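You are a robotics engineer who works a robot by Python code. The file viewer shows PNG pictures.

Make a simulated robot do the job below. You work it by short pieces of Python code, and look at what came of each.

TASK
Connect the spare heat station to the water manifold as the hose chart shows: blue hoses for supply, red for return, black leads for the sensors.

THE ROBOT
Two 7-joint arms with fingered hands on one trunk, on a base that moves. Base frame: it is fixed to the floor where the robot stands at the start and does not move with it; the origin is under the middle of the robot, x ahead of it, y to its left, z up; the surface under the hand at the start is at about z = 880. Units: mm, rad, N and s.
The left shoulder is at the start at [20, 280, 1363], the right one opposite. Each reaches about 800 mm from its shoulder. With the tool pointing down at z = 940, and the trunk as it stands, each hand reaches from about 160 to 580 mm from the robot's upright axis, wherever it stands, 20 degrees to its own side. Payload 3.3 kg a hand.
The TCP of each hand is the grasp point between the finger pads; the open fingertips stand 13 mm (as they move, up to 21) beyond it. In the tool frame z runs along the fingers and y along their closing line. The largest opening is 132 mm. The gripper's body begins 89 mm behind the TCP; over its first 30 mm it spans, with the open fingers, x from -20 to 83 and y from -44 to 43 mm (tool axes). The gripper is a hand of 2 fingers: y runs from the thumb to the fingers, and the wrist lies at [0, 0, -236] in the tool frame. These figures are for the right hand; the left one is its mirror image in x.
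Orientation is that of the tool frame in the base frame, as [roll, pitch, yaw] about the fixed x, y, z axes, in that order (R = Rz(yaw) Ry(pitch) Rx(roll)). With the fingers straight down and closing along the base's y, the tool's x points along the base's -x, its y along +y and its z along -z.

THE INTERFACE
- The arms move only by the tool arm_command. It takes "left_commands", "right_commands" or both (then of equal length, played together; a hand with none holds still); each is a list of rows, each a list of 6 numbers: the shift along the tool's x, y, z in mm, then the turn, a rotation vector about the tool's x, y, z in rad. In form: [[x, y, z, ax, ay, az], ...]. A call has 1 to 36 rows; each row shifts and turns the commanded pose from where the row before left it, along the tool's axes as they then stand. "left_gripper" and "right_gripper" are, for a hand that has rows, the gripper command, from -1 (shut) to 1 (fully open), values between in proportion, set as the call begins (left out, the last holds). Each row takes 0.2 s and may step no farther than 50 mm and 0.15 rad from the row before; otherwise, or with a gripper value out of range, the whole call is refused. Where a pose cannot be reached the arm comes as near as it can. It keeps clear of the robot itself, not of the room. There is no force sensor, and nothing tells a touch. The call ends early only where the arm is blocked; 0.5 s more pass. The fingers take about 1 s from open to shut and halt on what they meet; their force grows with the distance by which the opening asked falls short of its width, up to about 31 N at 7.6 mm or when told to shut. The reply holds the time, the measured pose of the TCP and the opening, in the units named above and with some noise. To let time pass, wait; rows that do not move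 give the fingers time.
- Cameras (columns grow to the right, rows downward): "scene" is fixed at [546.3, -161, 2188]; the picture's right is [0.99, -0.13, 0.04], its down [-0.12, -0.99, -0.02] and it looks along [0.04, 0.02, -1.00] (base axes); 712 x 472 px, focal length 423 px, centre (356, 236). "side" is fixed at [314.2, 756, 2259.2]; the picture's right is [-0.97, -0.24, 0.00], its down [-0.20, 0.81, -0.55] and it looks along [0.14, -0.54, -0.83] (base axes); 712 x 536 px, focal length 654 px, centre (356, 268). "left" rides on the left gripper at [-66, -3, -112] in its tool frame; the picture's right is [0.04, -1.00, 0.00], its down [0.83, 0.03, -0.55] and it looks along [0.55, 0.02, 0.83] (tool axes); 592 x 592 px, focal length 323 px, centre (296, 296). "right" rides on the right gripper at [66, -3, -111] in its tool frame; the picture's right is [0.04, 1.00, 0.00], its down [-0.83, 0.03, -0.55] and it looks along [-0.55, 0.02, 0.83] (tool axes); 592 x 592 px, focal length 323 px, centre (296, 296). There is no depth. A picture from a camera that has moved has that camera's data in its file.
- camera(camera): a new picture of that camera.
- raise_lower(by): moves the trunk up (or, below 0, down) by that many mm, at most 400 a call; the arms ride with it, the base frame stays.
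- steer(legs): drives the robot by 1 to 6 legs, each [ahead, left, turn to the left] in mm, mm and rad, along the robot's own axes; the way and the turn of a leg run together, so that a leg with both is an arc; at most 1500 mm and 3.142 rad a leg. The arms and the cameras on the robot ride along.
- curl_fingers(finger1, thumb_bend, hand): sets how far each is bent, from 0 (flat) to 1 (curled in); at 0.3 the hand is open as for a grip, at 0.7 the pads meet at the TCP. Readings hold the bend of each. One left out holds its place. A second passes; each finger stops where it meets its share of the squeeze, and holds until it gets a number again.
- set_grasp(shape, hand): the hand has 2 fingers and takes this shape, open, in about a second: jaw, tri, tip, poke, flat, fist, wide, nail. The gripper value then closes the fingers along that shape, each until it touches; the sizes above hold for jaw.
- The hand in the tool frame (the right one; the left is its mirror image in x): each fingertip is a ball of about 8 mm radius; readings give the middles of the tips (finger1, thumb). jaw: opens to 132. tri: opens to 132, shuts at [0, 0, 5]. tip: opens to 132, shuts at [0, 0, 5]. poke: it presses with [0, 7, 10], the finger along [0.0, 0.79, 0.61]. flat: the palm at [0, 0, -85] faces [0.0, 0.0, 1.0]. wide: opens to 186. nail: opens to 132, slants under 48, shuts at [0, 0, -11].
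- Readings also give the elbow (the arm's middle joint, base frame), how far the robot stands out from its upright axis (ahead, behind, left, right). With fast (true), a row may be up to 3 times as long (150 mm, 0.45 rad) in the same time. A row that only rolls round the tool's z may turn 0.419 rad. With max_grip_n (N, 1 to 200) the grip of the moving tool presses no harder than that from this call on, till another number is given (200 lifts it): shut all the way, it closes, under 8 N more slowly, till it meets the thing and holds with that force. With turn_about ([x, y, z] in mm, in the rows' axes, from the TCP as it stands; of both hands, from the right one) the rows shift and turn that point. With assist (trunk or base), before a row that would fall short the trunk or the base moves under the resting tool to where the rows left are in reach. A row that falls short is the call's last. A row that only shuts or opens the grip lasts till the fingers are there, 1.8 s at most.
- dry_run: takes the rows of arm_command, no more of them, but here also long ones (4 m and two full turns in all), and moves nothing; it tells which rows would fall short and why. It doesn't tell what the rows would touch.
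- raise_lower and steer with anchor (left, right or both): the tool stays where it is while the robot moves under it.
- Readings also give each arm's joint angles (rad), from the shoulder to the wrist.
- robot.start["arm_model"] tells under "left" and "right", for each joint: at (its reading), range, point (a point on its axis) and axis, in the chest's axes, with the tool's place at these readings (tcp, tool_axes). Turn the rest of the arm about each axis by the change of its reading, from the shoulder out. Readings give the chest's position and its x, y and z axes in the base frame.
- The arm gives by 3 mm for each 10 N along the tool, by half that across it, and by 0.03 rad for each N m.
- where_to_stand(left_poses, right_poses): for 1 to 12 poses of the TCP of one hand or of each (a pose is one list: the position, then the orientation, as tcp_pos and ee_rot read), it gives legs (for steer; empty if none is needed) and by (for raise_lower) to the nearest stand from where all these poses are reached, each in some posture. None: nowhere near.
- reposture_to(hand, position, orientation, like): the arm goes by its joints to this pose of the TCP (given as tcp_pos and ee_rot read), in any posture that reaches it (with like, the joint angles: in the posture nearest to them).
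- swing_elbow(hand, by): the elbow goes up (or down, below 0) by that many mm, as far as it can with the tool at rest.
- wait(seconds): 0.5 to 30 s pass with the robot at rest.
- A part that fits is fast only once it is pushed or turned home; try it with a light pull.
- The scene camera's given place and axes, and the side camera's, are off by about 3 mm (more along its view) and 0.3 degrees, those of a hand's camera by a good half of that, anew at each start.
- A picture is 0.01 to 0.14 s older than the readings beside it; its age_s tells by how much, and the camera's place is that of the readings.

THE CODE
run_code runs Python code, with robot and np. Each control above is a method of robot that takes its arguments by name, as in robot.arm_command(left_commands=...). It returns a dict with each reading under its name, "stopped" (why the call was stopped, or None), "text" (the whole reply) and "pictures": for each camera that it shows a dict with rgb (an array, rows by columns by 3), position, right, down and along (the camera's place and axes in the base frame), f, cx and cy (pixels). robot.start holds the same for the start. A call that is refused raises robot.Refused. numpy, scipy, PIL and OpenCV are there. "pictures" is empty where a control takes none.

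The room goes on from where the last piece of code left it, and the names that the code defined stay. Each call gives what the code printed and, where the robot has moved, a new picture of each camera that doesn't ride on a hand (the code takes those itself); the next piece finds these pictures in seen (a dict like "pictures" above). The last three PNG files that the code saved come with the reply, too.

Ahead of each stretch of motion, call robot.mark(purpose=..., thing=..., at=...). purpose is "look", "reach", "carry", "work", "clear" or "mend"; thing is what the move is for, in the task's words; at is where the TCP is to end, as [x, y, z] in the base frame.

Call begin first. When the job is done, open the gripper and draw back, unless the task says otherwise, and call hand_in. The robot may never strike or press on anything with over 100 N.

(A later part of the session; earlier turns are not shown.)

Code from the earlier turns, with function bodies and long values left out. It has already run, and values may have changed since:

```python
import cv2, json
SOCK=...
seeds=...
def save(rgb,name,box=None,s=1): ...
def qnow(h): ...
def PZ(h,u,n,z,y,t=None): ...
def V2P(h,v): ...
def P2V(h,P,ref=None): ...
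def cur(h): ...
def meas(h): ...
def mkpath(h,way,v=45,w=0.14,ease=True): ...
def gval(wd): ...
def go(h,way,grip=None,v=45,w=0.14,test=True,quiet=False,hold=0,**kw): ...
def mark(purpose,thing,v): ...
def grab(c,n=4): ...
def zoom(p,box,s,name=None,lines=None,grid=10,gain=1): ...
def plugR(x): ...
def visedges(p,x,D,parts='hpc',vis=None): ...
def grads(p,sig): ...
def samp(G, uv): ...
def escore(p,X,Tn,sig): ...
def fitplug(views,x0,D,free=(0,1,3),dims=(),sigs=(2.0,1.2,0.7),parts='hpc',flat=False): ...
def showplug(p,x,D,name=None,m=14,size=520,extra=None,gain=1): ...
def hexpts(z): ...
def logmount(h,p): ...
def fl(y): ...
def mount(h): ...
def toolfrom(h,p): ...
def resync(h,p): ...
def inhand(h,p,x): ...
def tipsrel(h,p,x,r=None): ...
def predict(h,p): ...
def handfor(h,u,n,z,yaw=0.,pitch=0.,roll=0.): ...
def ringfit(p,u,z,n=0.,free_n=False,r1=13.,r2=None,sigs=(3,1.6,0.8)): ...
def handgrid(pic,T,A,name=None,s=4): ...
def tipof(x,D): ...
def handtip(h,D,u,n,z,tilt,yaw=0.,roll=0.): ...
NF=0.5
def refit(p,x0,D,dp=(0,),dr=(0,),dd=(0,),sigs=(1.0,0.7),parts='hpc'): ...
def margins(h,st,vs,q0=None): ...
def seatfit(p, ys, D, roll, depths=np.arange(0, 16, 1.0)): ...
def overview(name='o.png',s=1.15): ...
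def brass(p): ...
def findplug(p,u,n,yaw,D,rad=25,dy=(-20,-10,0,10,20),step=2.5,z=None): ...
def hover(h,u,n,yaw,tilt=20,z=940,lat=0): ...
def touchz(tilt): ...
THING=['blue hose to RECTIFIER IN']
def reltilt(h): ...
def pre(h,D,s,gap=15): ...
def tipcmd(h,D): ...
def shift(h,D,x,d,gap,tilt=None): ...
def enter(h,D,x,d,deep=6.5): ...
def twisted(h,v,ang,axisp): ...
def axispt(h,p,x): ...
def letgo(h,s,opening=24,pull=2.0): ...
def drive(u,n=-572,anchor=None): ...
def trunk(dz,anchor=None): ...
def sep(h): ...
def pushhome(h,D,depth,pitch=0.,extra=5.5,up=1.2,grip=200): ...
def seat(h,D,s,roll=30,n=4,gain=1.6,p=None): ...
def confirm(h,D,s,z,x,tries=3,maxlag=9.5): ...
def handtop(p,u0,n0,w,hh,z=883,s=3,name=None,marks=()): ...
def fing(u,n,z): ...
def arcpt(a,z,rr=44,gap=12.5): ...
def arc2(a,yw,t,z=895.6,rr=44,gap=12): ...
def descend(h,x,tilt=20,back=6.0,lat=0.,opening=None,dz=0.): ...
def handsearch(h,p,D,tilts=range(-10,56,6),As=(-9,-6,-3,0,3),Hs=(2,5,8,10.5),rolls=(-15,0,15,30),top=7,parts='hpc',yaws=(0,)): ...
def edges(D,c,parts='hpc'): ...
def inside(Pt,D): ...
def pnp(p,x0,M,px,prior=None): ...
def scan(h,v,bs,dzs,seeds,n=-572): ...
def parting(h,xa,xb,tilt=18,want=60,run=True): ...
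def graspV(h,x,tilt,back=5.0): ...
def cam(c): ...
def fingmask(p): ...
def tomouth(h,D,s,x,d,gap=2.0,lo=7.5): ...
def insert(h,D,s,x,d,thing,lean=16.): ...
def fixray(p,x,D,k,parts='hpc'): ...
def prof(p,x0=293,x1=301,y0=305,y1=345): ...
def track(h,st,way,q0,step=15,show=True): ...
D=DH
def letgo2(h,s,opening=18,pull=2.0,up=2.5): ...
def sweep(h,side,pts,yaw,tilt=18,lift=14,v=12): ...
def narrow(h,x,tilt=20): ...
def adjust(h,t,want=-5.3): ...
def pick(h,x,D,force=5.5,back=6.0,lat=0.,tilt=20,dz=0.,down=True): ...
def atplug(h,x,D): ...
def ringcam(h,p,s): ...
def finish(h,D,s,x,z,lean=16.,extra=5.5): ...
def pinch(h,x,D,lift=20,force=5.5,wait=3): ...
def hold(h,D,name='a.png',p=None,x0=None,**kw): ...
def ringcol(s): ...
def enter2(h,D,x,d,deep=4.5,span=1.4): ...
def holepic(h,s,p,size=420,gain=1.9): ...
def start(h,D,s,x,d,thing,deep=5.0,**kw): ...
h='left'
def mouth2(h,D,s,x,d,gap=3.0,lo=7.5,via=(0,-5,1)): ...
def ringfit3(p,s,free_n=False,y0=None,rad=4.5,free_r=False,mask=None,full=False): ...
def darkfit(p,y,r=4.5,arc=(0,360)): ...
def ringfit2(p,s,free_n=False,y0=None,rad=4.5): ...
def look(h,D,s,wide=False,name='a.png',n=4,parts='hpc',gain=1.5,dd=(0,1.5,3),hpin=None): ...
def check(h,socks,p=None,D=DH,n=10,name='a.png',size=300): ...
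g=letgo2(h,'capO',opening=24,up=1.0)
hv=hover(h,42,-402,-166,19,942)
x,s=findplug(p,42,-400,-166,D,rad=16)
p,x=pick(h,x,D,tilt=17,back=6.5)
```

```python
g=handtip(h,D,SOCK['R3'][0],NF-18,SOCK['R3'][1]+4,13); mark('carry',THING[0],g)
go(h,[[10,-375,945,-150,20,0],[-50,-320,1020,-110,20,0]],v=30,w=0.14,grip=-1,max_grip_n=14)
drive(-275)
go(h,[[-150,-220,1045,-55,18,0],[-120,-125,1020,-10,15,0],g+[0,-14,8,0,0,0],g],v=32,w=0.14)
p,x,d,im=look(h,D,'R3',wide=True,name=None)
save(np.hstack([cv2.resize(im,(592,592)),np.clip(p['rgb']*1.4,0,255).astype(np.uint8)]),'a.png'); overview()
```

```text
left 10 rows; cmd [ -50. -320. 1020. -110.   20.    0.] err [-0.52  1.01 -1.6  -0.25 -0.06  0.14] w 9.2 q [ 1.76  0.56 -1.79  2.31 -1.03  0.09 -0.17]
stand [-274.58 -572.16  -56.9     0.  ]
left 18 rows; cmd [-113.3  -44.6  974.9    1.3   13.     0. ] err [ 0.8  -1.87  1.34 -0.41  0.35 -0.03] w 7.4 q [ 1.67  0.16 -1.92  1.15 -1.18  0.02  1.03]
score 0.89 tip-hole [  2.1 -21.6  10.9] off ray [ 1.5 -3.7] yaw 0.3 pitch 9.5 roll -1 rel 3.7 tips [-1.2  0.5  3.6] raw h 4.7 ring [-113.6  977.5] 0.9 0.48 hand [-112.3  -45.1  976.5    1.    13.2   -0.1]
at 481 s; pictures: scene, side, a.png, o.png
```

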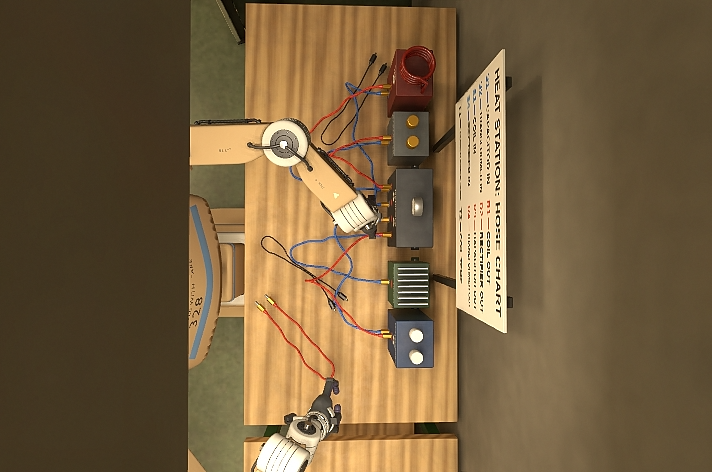

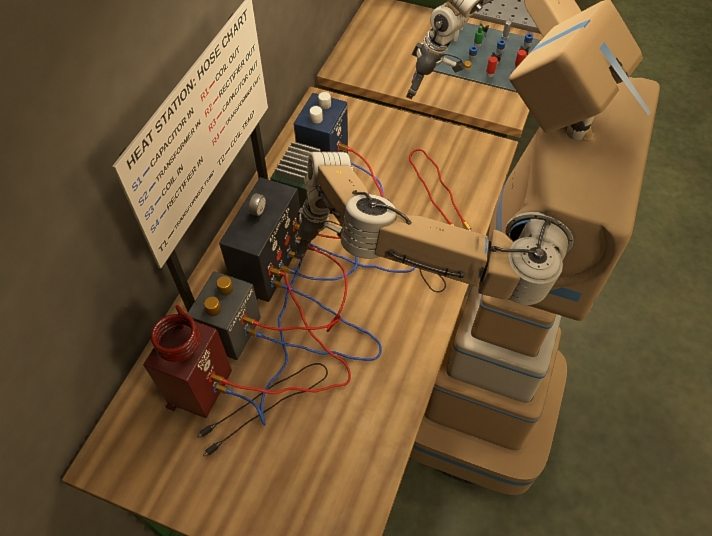

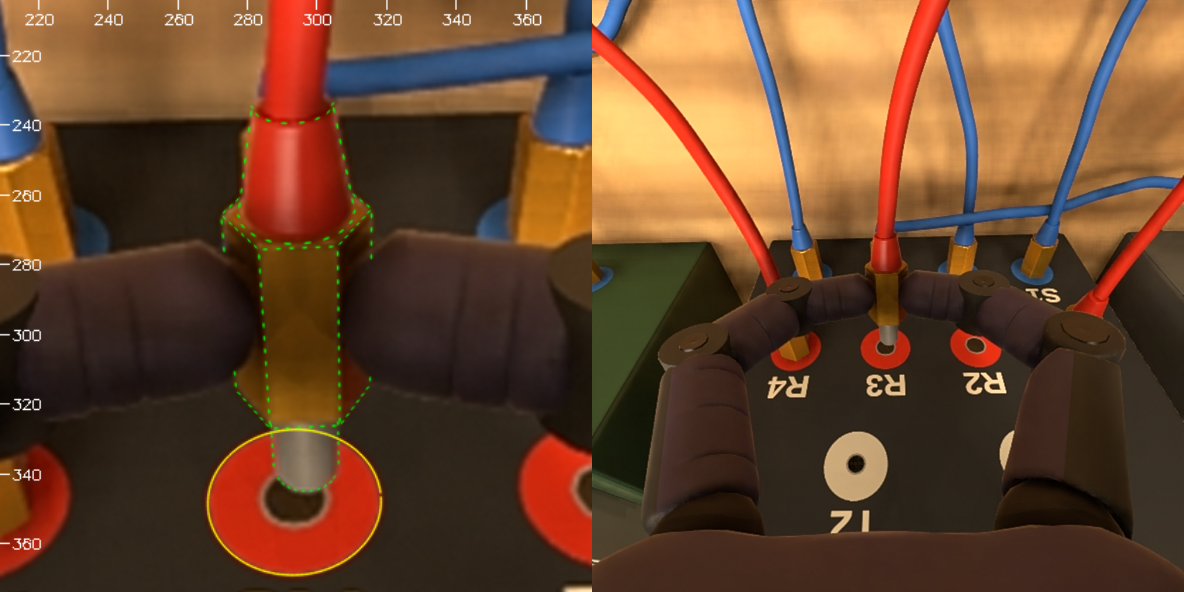

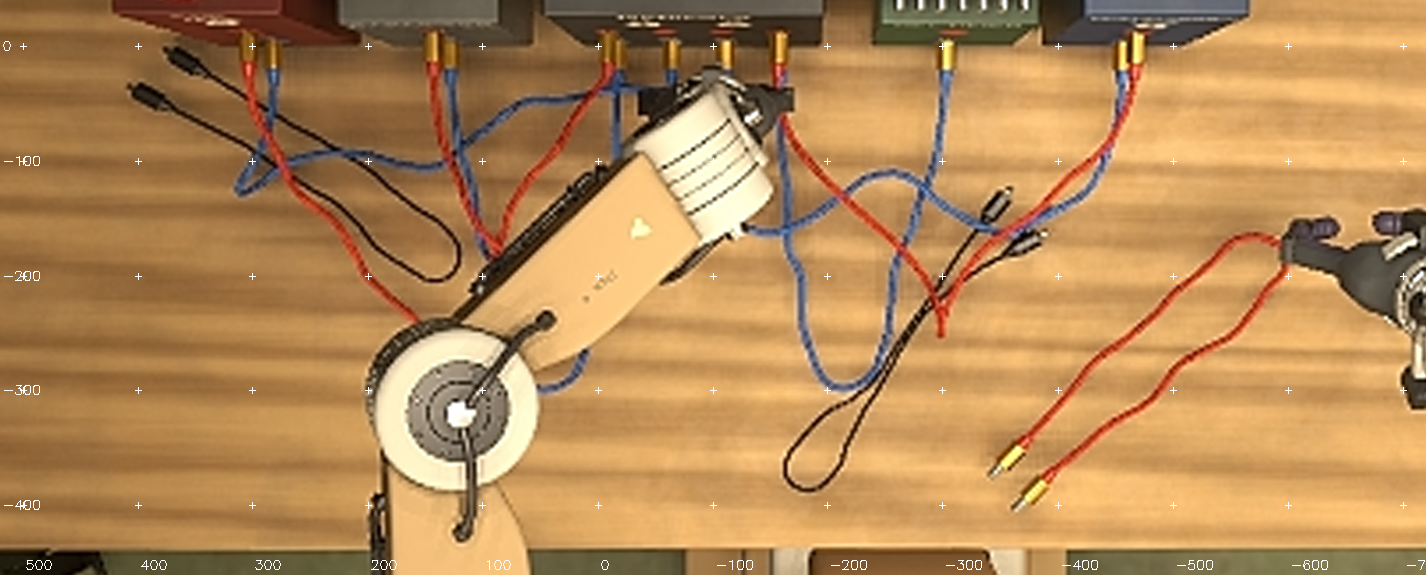

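```python
p,x,z=start(h,D,'R3',x,d,THING[0],lo=5)
```

```text
score 0.89 tip-hole [-0.7 -2.3  0.4] off ray [-0.7 -1.5] yaw 0.4 pitch 5.6 roll -0 rel 3.0 tips [-1.9 -0.1  4.6] raw h 4.5 ring [-112.4  977. ] -0.1 0.53 hand [-114.   -28.5  968.4    0.9    8.6    0.3]
left 6 rows; cmd [-114.6  -19.6  967.2    1.     8.5    0. ] err [-1.02 -0.3   2.03 -0.19  0.16  0.09] w 8.2 q [ 1.62 -0.09 -2.1   0.58 -1.18  0.35  0.79]
depth 2.9 yaw 0.5 pitch -1.4 roll -2 score 0.89 tips [ 1.  -0.6  1.4] ring [-113.6  978.4] 0.52 hand [-115.3  -19.8  969.8    0.9    8.4   -0. ]
at 485 s; pictures: scene, side, a.png
```

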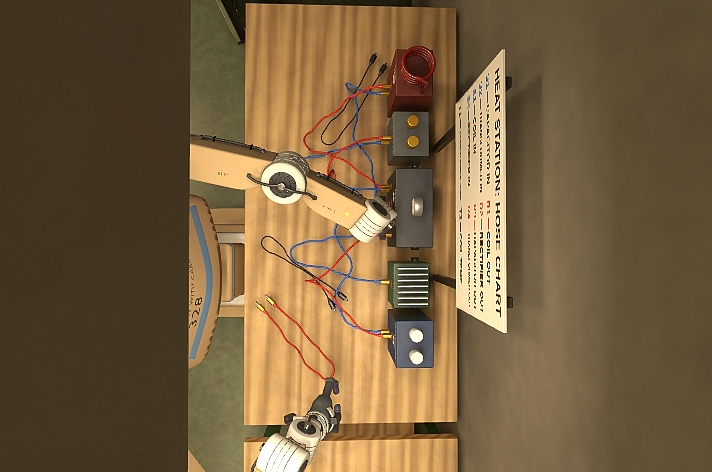

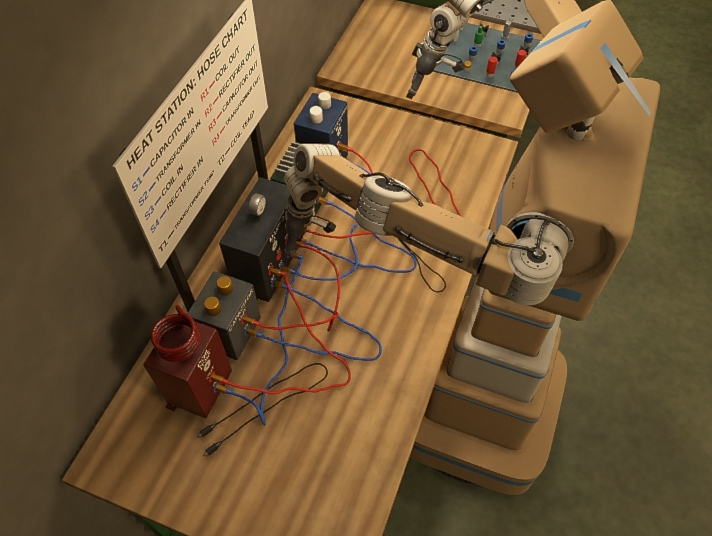

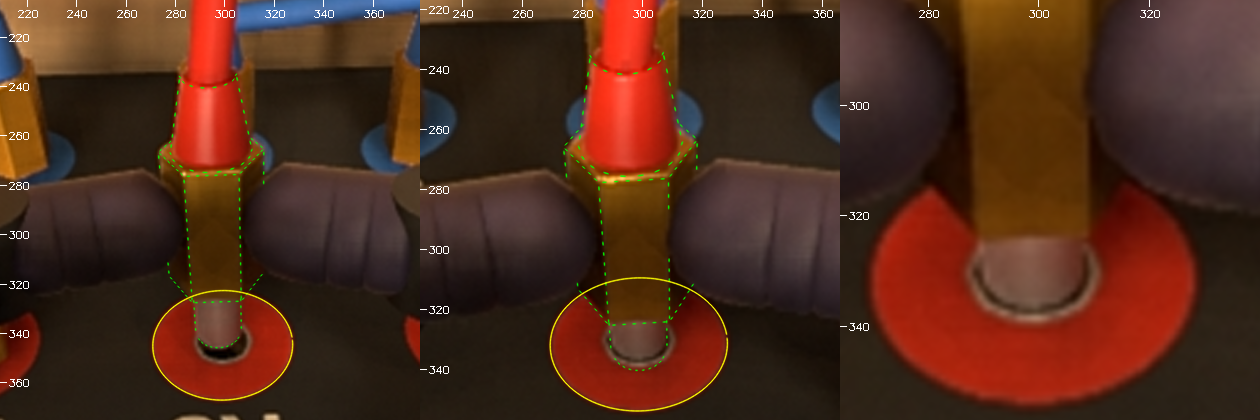

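```python
z[2]=1.0
ok,x,z=finish(h,D,'R3',x,z,lean=17)
```

```text
depth 4.0 yaw -1.1 pitch 1.7 roll -4 score 0.81 tips [0.7 0.2 1.8] ring [-112.8  977.6] 0.56 hand [-113.8  -18.2  969.     0.7   16.8   -0.2]
left 7 rows; cmd [-114.4   -2.6  970.7    1.    17.     0. ] err [ 0.73 -6.68 -1.22 -0.39 -0.5  -0.03] w 4.3 q [ 1.62  0.07 -1.95  0.9  -1.11  0.04  0.89]
depth 13.3 yaw 0.0 pitch -0.6 roll -4 score 0.84 tips [0.8 0.2 1.8] ring [-113.3  977.8] 0.56 hand [-114.6   -8.9  970.5    0.6   16.4   -0.2]
left 2 rows; cmd [-114.4   -0.4  970.5    1.    17.     0. ] err [ 0.64 -8.67 -0.98 -0.45 -0.67 -0.03] w 4.3 q [ 1.62  0.06 -1.95  0.87 -1.11  0.05  0.88]
depth 13.3 yaw -0.0 pitch -0.9 roll -4 score 0.82 tips [1.  0.4 2.2] ring [-113.4  977.8] 0.56 hand [-114.7   -8.7  970.5    0.6   16.3   -0.2]
HOME
at 489 s; pictures: scene, side, a.png
```

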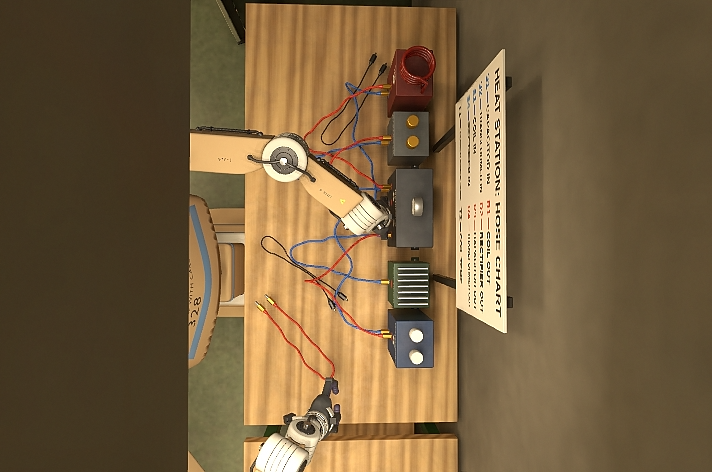

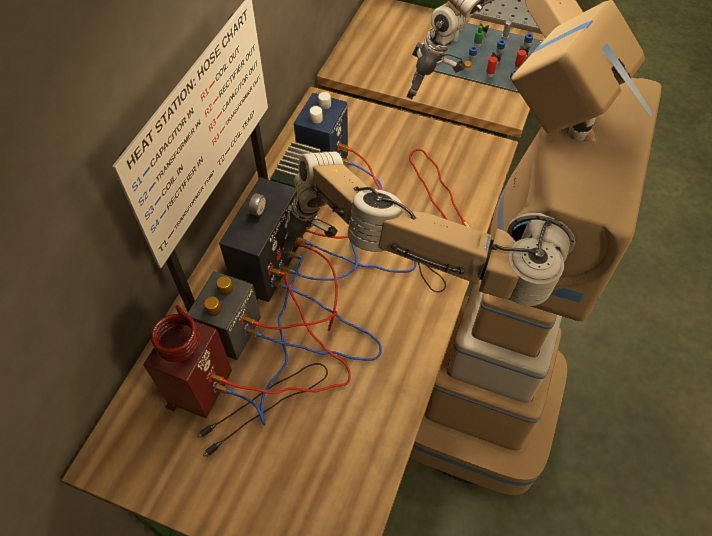

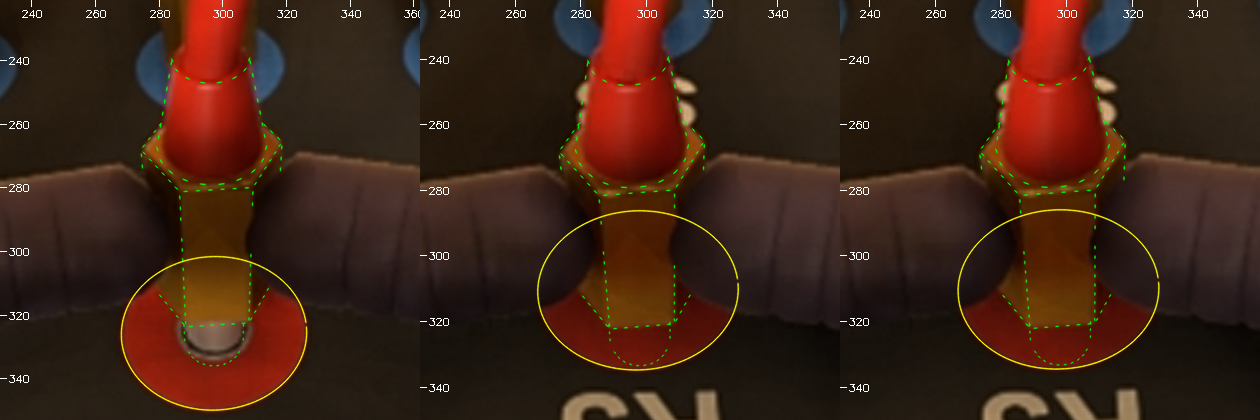

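```python
g=letgo2(h,'R3',opening=19,up=2.5)
p,x,z,im0=seat(h,D,'R3',roll=-4,n=8)
go(h,[g+[0,-3,14,0,0,0],g+[4,-30,70,0,0,0]],v=18,quiet=True)
p=check('left',['R4','R3','R1','S3'])
save(np.hstack([cv2.resize(im0,(592,592)),np.clip(p['rgb']*1.4,0,255).astype(np.uint8)]),'b.png')
sd=seeds['right']+[qnow('right'),[1.6,0,-2,1.7,-1,0.3,-1.]]
for v in ([-358,-358,880,135,15,0],[-378,-392,880,135,15,0],[-380,-360,948,135,18,0]):
    print(v); q_=scan('right',v,[-355,-275,-200,-160,-100,-40],[-105,-57,0],sd); print(q_[1,1].round(2))
```

```text
pull: hand moved [ 0.1 -0.2  0.4] lag 2.3
sep 35.8 err [-0.8 -1.3 -0. ]
depth 13.5 yaw -0.0 pitch -1.4 roll -4 score 0.71 tips [-0.3 -0.4  7.2] ring [-112.6  977.7] 0.51 hand [-114.1   -9.3  975.1    0.7   17.    -0.2]
R4 depth 12.9 roll 14 du -0.4 score 0.91 ring [-157.9  979.4] 0.39
R3 depth 13.7 roll -4 du 0.0 score 0.83 ring [-113.1  979.6] 0.4
R1 depth 14.4 roll -24 du 0.3 score 0.74 ring [-23.7 979.8] 0.52
S3 depth 13.1 roll 9 du 0.0 score 0.67 ring [-113.1  925.9] 0.37
[-358, -358, 880, 135, 15, 0]
   b   -355  -275  -200  -160  -100   -40
-105   0.36  0.40  0.27  0.23  0.23  0.28
 -57   0.37  0.49  0.40  0.36  0.36  0.40
   0   0.37  0.49  0.50  0.49  0.49  0.49
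[ 1.42  0.23 -2.01  1.99 -0.98 -0.16 -0.68]
[-378, -392, 880, 135, 15, 0]
   b   -355  -275  -200  -160  -100   -40
-105   0.39  0.24  0.12  0.09  0.11  0.19
 -57   0.41  0.37  0.26  0.24  0.25  0.32
   0   0.43  0.48  0.46  0.43  0.45  0.50
[ 1.4   0.28 -2.03  2.14 -0.99 -0.26 -0.61]
[-380, -360, 948, 135, 18, 0]
   b   -355  -275  -200  -160  -100   -40
-105   0.44  0.24  0.14  0.12  0.14  0.20
 -57   0.48  0.32  0.22  0.21  0.23  0.27
   0   0.48  0.46  0.37  0.35  0.38  0.37
[ 1.64  0.36 -1.99  2.19 -0.95  0.   -0.59]
at 494 s; pictures: scene, side, a.png, b.png
```

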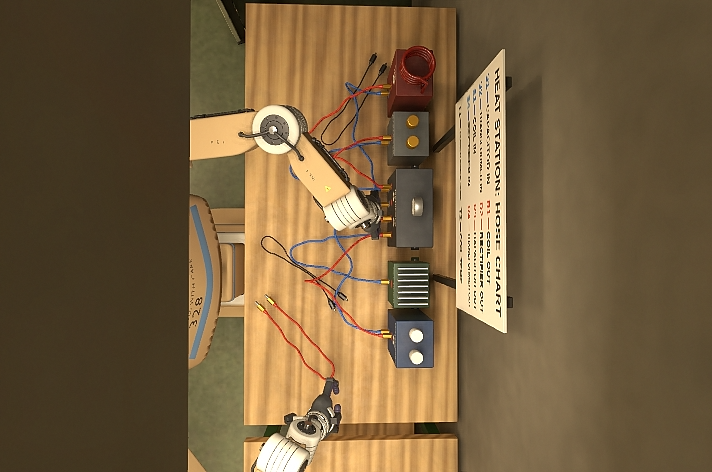

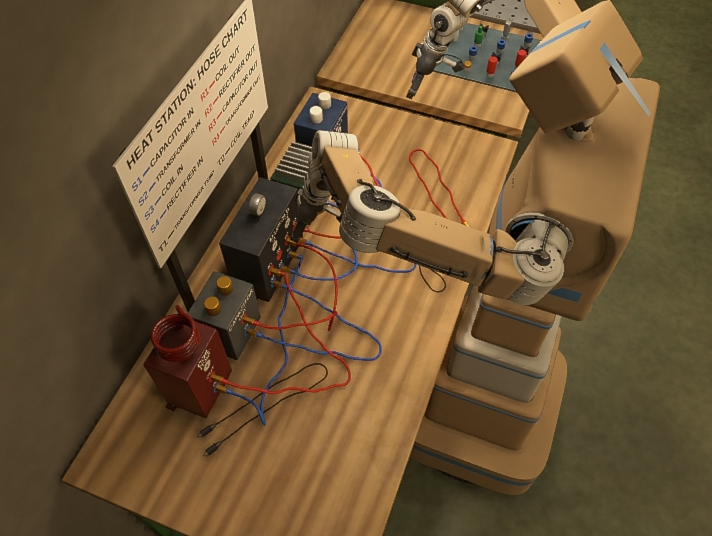

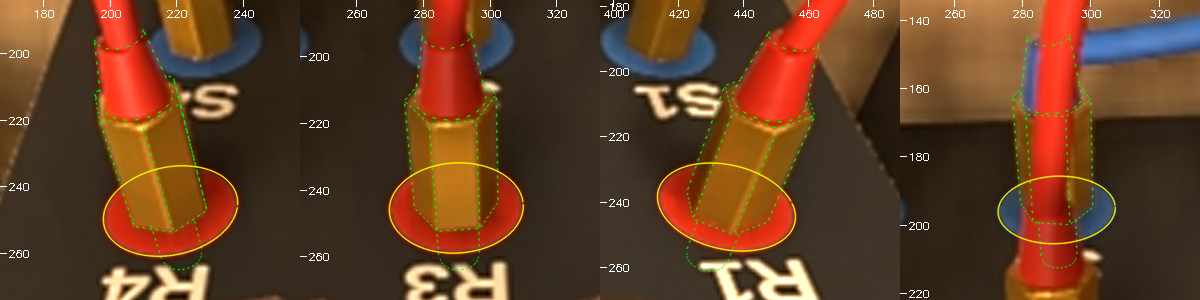

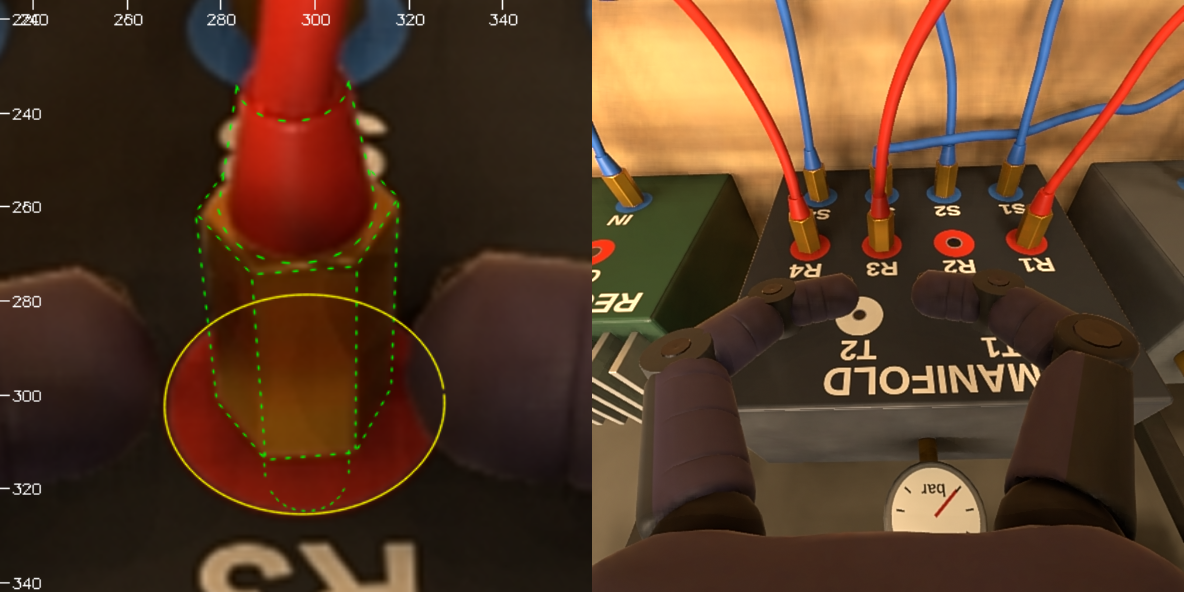

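```python
PV={'L_R3':p}
mark('clear','red hose plug for R3',[-70,-160,1090,0,20,0])
go('left',[[-70,-160,1090,0,20,0]],v=35)
PV['L_park']=fingmask(grab('left',10))
h='right'; THING[0]='red hose plug for RECTIFIER OUT'
fw,lf=fl(135); hv=[*(np.array([-358,-355])-lf*24+fw*2),948,135,18,0]; mark('reach',THING[0],hv)
drive(-150); print(cur('right').round(1))
go(h,[[-400,-230,1060,60,18,0],[-350,-310,990,115,18,0],hv],v=40,w=0.14,grip=gval(76))
p=fingmask(grab(h,3)); xa,sa=findplug(p,-358,-355,135,D,rad=15); xb,sb=findplug(p,-378,-388,135,D,rad=15); print(xa.round(1),sa,xb.round(1),sb,sep(h))
save(np.hstack([showplug(p,xa,D,size=592,m=40,gain=1.3),np.clip(p['rgb']*1.3,0,255).astype(np.uint8)]),'a.png')
```

```text
left 5 rows; cmd [ -70. -160. 1090.    0.   20.    0.] err [-0.05 -0.63  2.8  -0.17 -0.   -0.14] w 18.8 q [ 2.1   0.49 -1.94  2.12 -1.24 -0.02  1.59]
stand [-149.41 -570.54  -55.     -0.  ]
[-449.4 -150.8 1118.9    4.5   18.    -0.1]
right 19 rows; cmd [-339.6 -339.4  948.   135.    18.     0. ] err [-0.31  1.54 -0.7  -0.01  0.11  0.09] w 75.9 q [ 1.63  0.67 -1.99  2.21 -1.03  0.04 -0.87]
[-359.8 -354.8  886.8  135.6    0.    -3.4] 0.8629316064610916 [-380.8 -384.4  886.8  135.2    0.    -3.6] 0.9525636208939716 91.5
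at 502 s; pictures: scene, side, a.png
```

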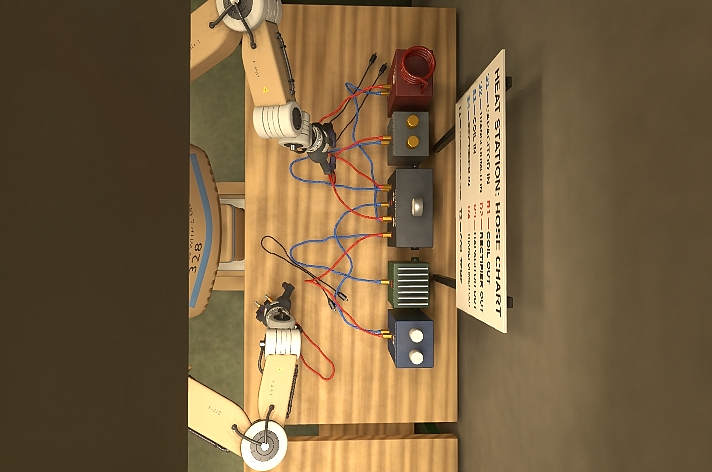

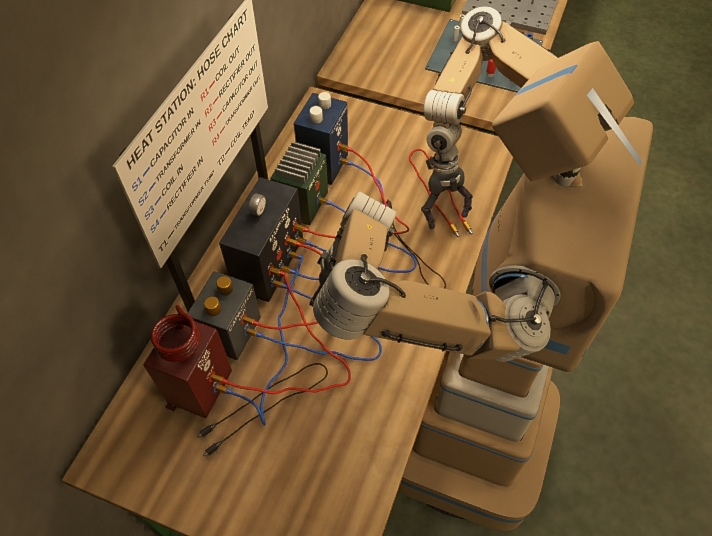

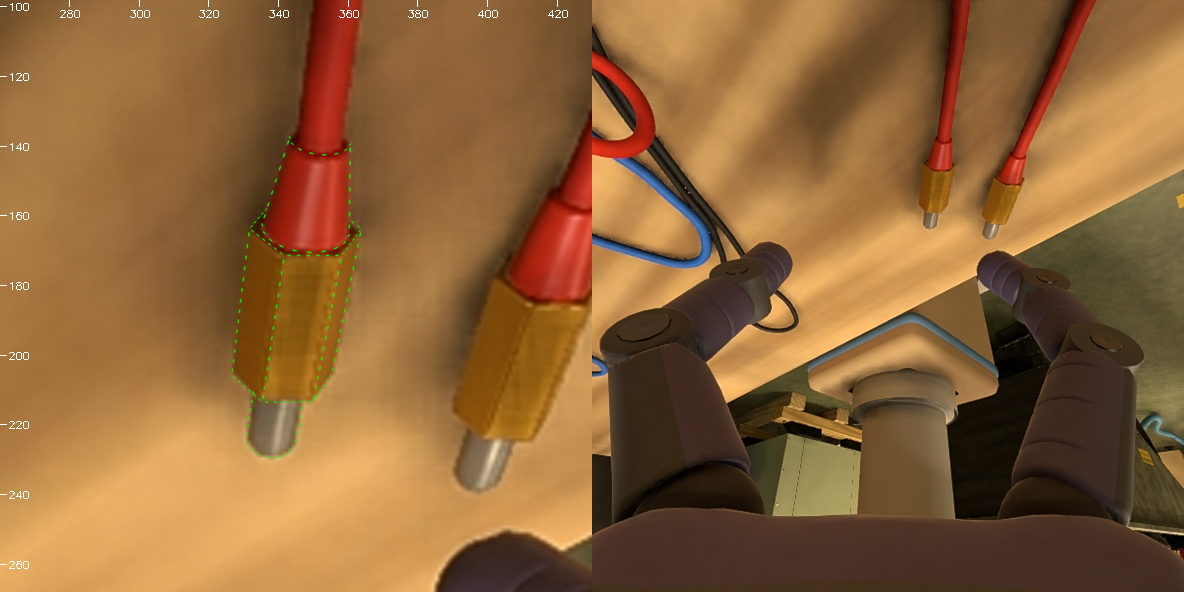

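```python
fw,lf=fl(xa[3]); sp=(xb-xa)[:2]@lf; ax=(xb-xa)[:2]@fw; print(sp,ax)
sweep(h,+1,[xa[:2]+lf*(sp/2-0.5)-fw*3,xa[:2]-lf*12-fw*3],xa[3])
x=xa.copy(); x[:2]-=lf*25; x[3]-=8
p,x=narrow(h,x,tilt=15)
print('spacing',(xb-x)[:2]@fl(x[3])[1])
save(np.hstack([showplug(p,x,D,size=592,m=40,gain=1.3),np.clip(p['rgb']*1.3,0,255).astype(np.uint8)]),'b.png')
assert (xb-x)[:2]@fl(x[3])[1]>55
p,x=pick(h,x,D,tilt=15,back=5.5)
```

```text
35.72666350403609 6.406439271890811
z 895.0 896.4
[-341.6 -337.2  886.8  125.2    0.     4.1] 0.81 sep 39.6
spacing 61.185786422549214
right 2 rows; cmd [-344.  -336.1  877.4  125.2   15.     0. ] err [-0.54  1.37  1.38 -0.08  0.01 -0.2 ] w 24.9 q [ 1.47  0.65 -2.05  2.13 -0.94 -0.18 -0.82]
at plug [-340.7 -338.9  886.8  125.2    0.8    2.8] 0.84 tips [-7.7 -0.6  3. ] (free [-6.2 -0.5  1.7] 0.86 ) z 878.8 [[0.5, 20.5, -11.1], [-0.2, -21.1, -11.8]]
sep [29.2, 29.4] 26.4
held: plug [-340.3 -338.5  900.8  125.5    9.7   -2.7] score [1.06, 1.06, 1.06] rel tilt [5.3, 5.3, 5.3] rel yaw 0.4 tips [-6.6  1.   7.8]
at 510 s; pictures: scene, side, b.png, a.png
```

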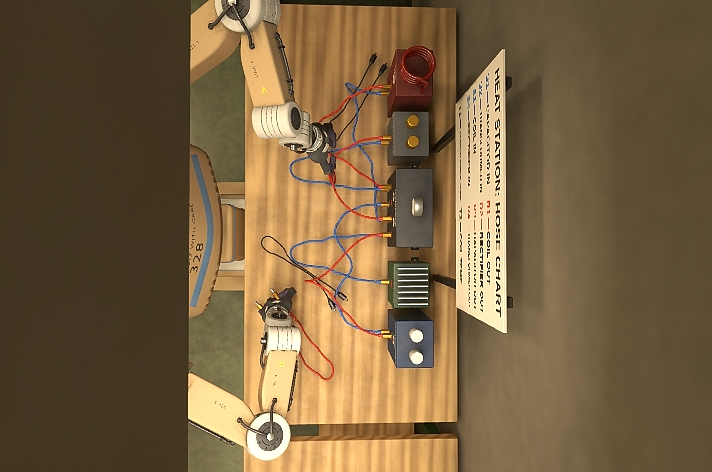

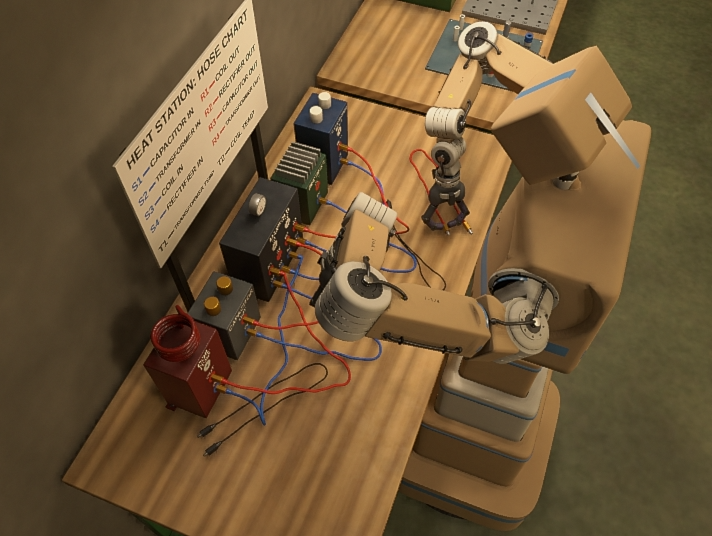

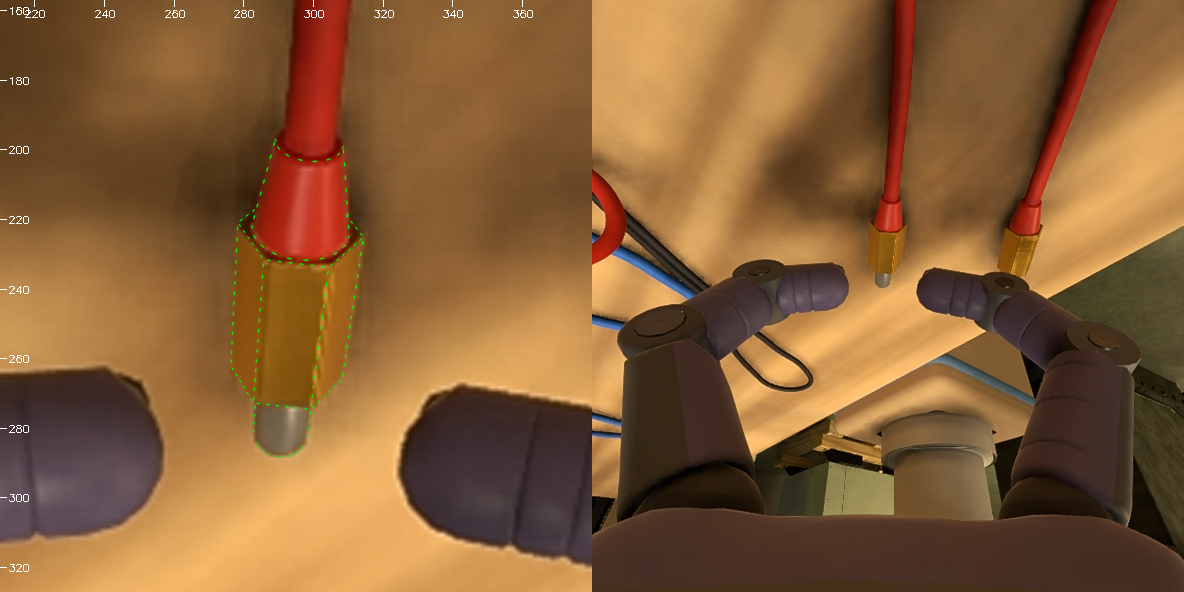

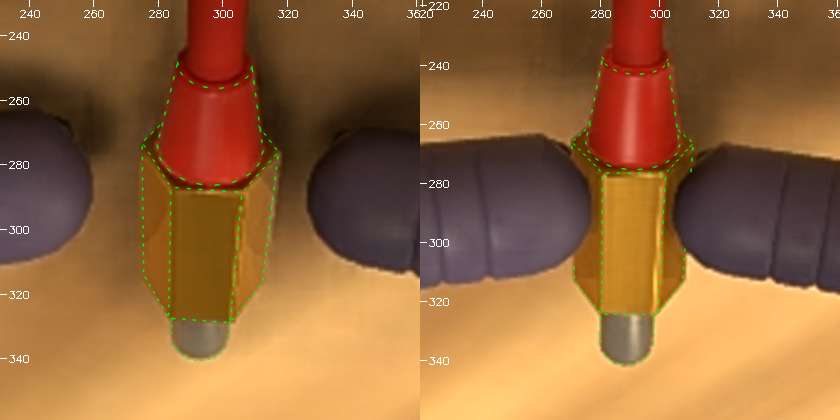

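```python
g=handtip(h,D,SOCK['recO'][0],NF-18,SOCK['recO'][1]+3,13); mark('carry',THING[0],g)
go(h,[[-335,-315,960,112,15,0],[-295,-220,1020,65,15,0],[-295,-120,1015,15,14,0],g+[0,-14,8,0,0,0],g],v=32,w=0.14,grip=-1,max_grip_n=14)
p,x,d,im=look(h,D,'recO',wide=True,name=None)
save(np.hstack([cv2.resize(im,(592,592)),np.clip(p['rgb']*1.4,0,255).astype(np.uint8)]),'a.png'); overview()
```

```text
right 19 rows; cmd [-297.3  -48.5  971.3   -0.3   13.     0. ] err [-0.43  0.91  0.44  0.18  0.12 -0.14] w 7.8 q [ 1.64  0.12 -1.88  1.09 -1.2  -0.    1.  ]
score 0.96 tip-hole [  0.4 -19.5   7.1] off ray [ 0.4 -5.7] yaw 0.4 pitch 11.9 roll -1 rel 1.4 tips [-4.2  1.3  4.6] raw h 5.4 ring [-300.1  975.5] -1.5 0.47 hand [-298.4  -48.1  970.6   -0.1   13.3   -0.1]
at 514 s; pictures: scene, side, a.png, o.png
```

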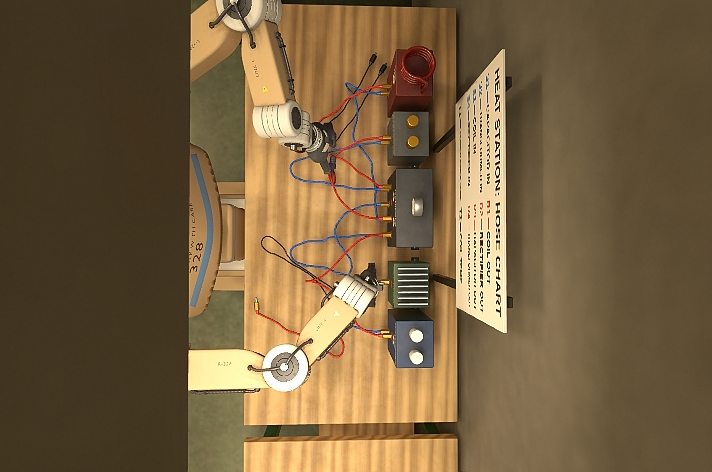

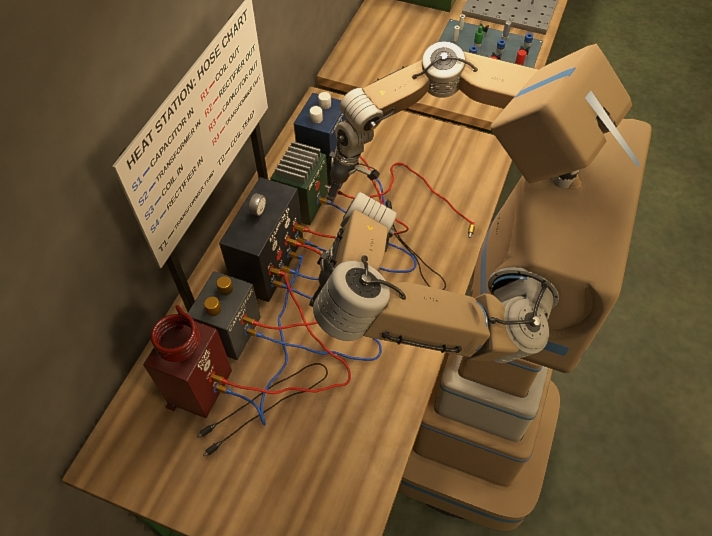

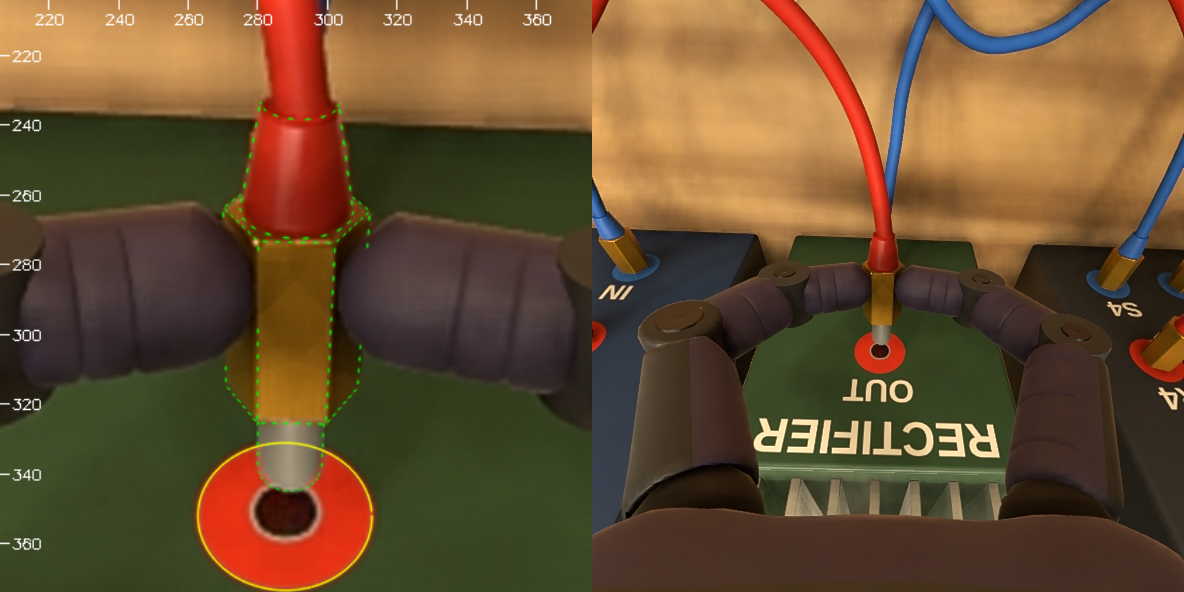

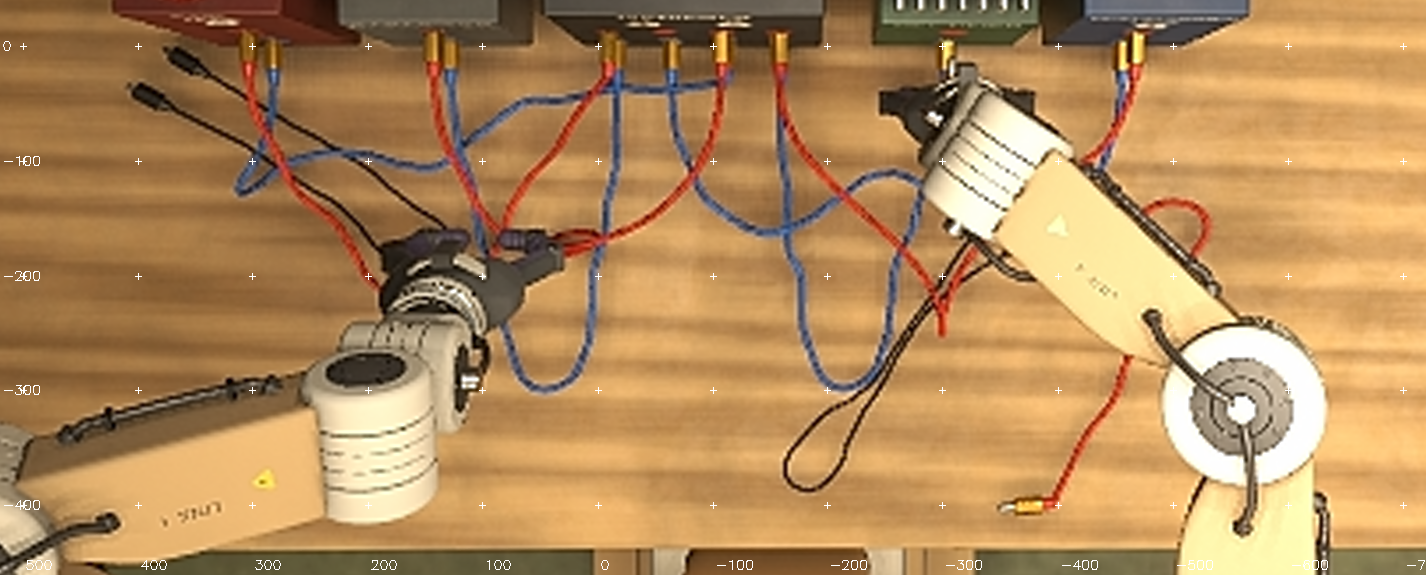

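```python
p,x,z=start(h,D,'recO',x,d,THING[0],lo=5)
```

```text
score 0.93 tip-hole [ 1.5 -4.   0.5] off ray [ 1.5 -2.9] yaw 0.3 pitch 5.3 roll -0 rel 1.2 tips [-3.8  1.2  4.6] raw h 6.2 ring [-300.3  978.6] 0.8 0.51 hand [-297.6  -32.1  969.5   -0.6    6.6   -0. ]
right 7 rows; cmd [-299.   -24.3  968.7   -0.7    6.1    0. ] err [-0.27  0.02 -0.48 -0.03  0.24  0.03] w 7.8 q [ 1.61 -0.21 -2.3   0.42 -1.15  0.6   0.8 ]
depth 2.0 yaw 1.5 pitch 0.7 roll 1 score 0.92 tips [-3.2  1.3  4.1] ring [-299.  976.] 0.48 hand [-298.1  -25.6  968.5   -0.5    6.4    0. ]
at 518 s; pictures: scene, side, a.png
```

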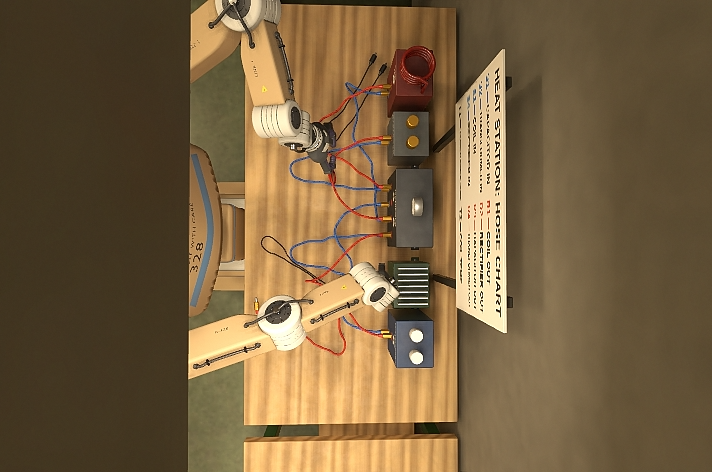

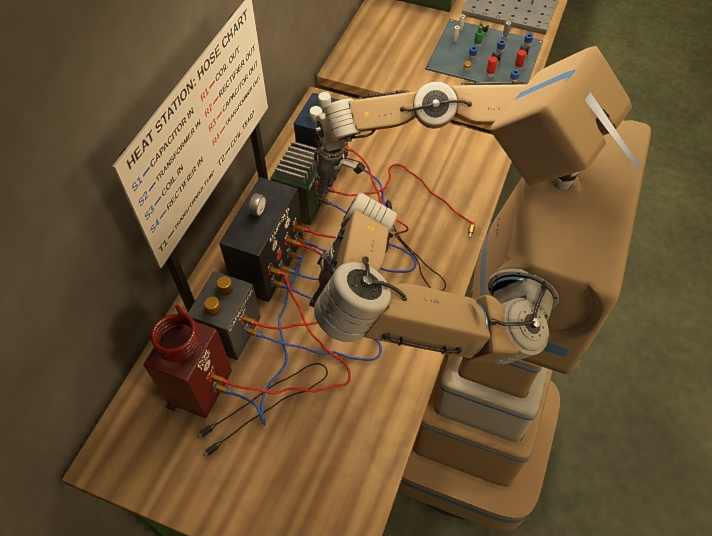

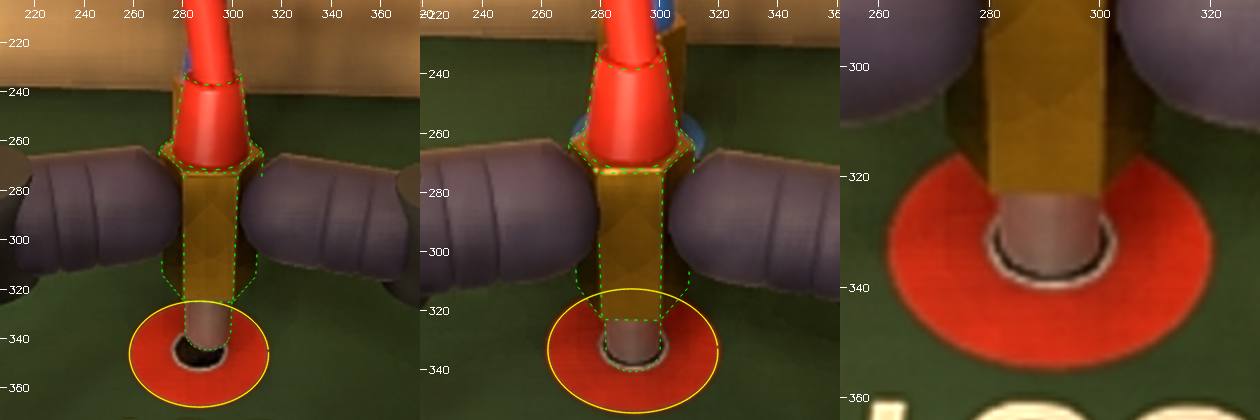

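```python
z[2]=1.5
ok,x,z=finish(h,D,'recO',x,z,lean=15)
```

```text
depth 3.0 yaw 2.6 pitch 1.9 roll 1 score 0.87 tips [-3.7  1.2  3.4] ring [-299.7  974.8] 0.49 hand [-299.5  -23.6  967.8   -0.6   15.1   -0. ]
right 8 rows; cmd [-298.3   -5.4  971.6   -0.7   15.     0. ] err [-1.11 -6.35 -2.81  0.22 -0.45  0.09] w 4.6 q [ 1.59 -0.   -1.87  0.74 -1.19  0.05  0.8 ]
depth 13.0 yaw 0.4 pitch 0.6 roll 1 score 0.84 tips [-2.4  1.   2.6] ring [-298.9  976.1] 0.53 hand [-297.7  -12.3  969.1   -0.6   14.6    0. ]
right 2 rows; cmd [-298.1   -3.2  971.9   -0.7   15.     0. ] err [-1.33 -8.24 -2.76  0.21 -0.56  0.03] w 4.6 q [ 1.59 -0.01 -1.87  0.72 -1.19  0.06  0.78]
depth 13.2 yaw 0.4 pitch -0.3 roll 2 score 0.86 tips [-2.   1.   2.4] ring [-300.1  975.9] 0.56 hand [-299.   -11.6  968.8   -0.4   14.5   -0. ]
HOME
at 522 s; pictures: scene, side, a.png
```

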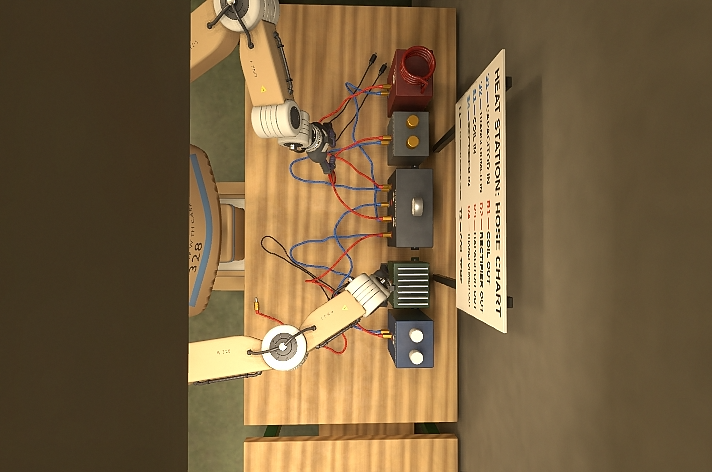

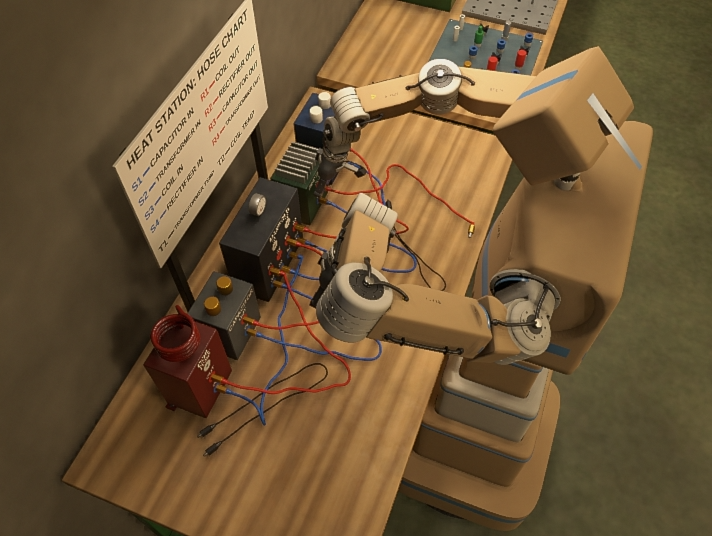

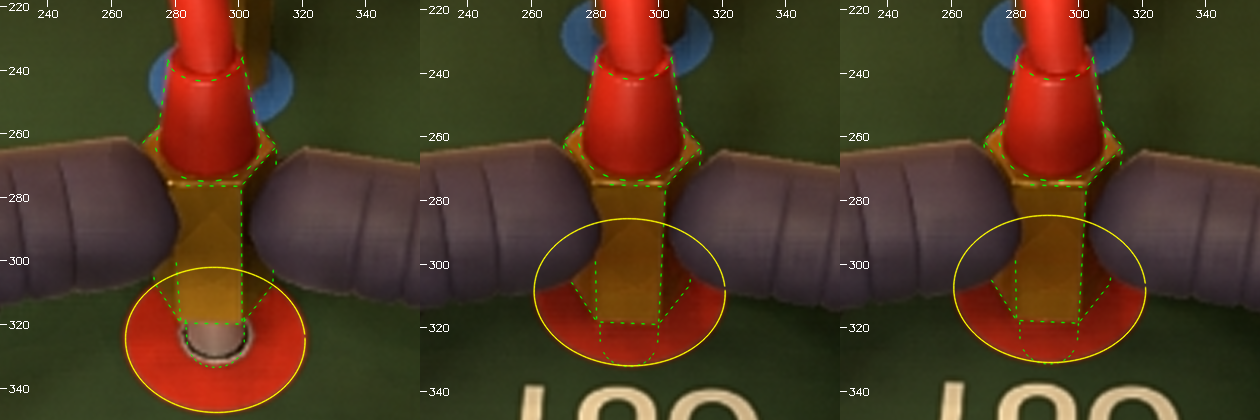

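```python
p0=fingmask(grab(h,8)); R0=ringcam(h,p0,'recO')
go(h,[cur(h)+[0,0.8,2.2,0,0,0]],v=3,hold=1)
p,x,z,im=seat(h,D,'recO',roll=x[5],n=8); R1=ringcam(h,p,'recO'); print('hand moved',(R0-R1).round(2))
save(np.hstack([holepic(h,'recO',p0,size=600),holepic(h,'recO',p,size=600)]),'a.png')
```

```text
right 2 rows; cmd [-298.1   -2.4  974.1   -0.7   15.     0. ] err [-1.48 -9.43 -3.96  0.21 -0.68  0.03] w 4.2 q [ 1.59 -0.02 -1.88  0.7  -1.2   0.07  0.78]
depth 13.7 yaw 0.1 pitch -1.5 roll 2 score 0.86 tips [-1.8  1.   2.7] ring [-299.1  976. ] 0.56 hand [-297.8  -11.   969.5   -0.4   14.4   -0. ]
hand moved [0.24 1.07 0.48]
at 523 s; pictures: scene, side, a.png
```

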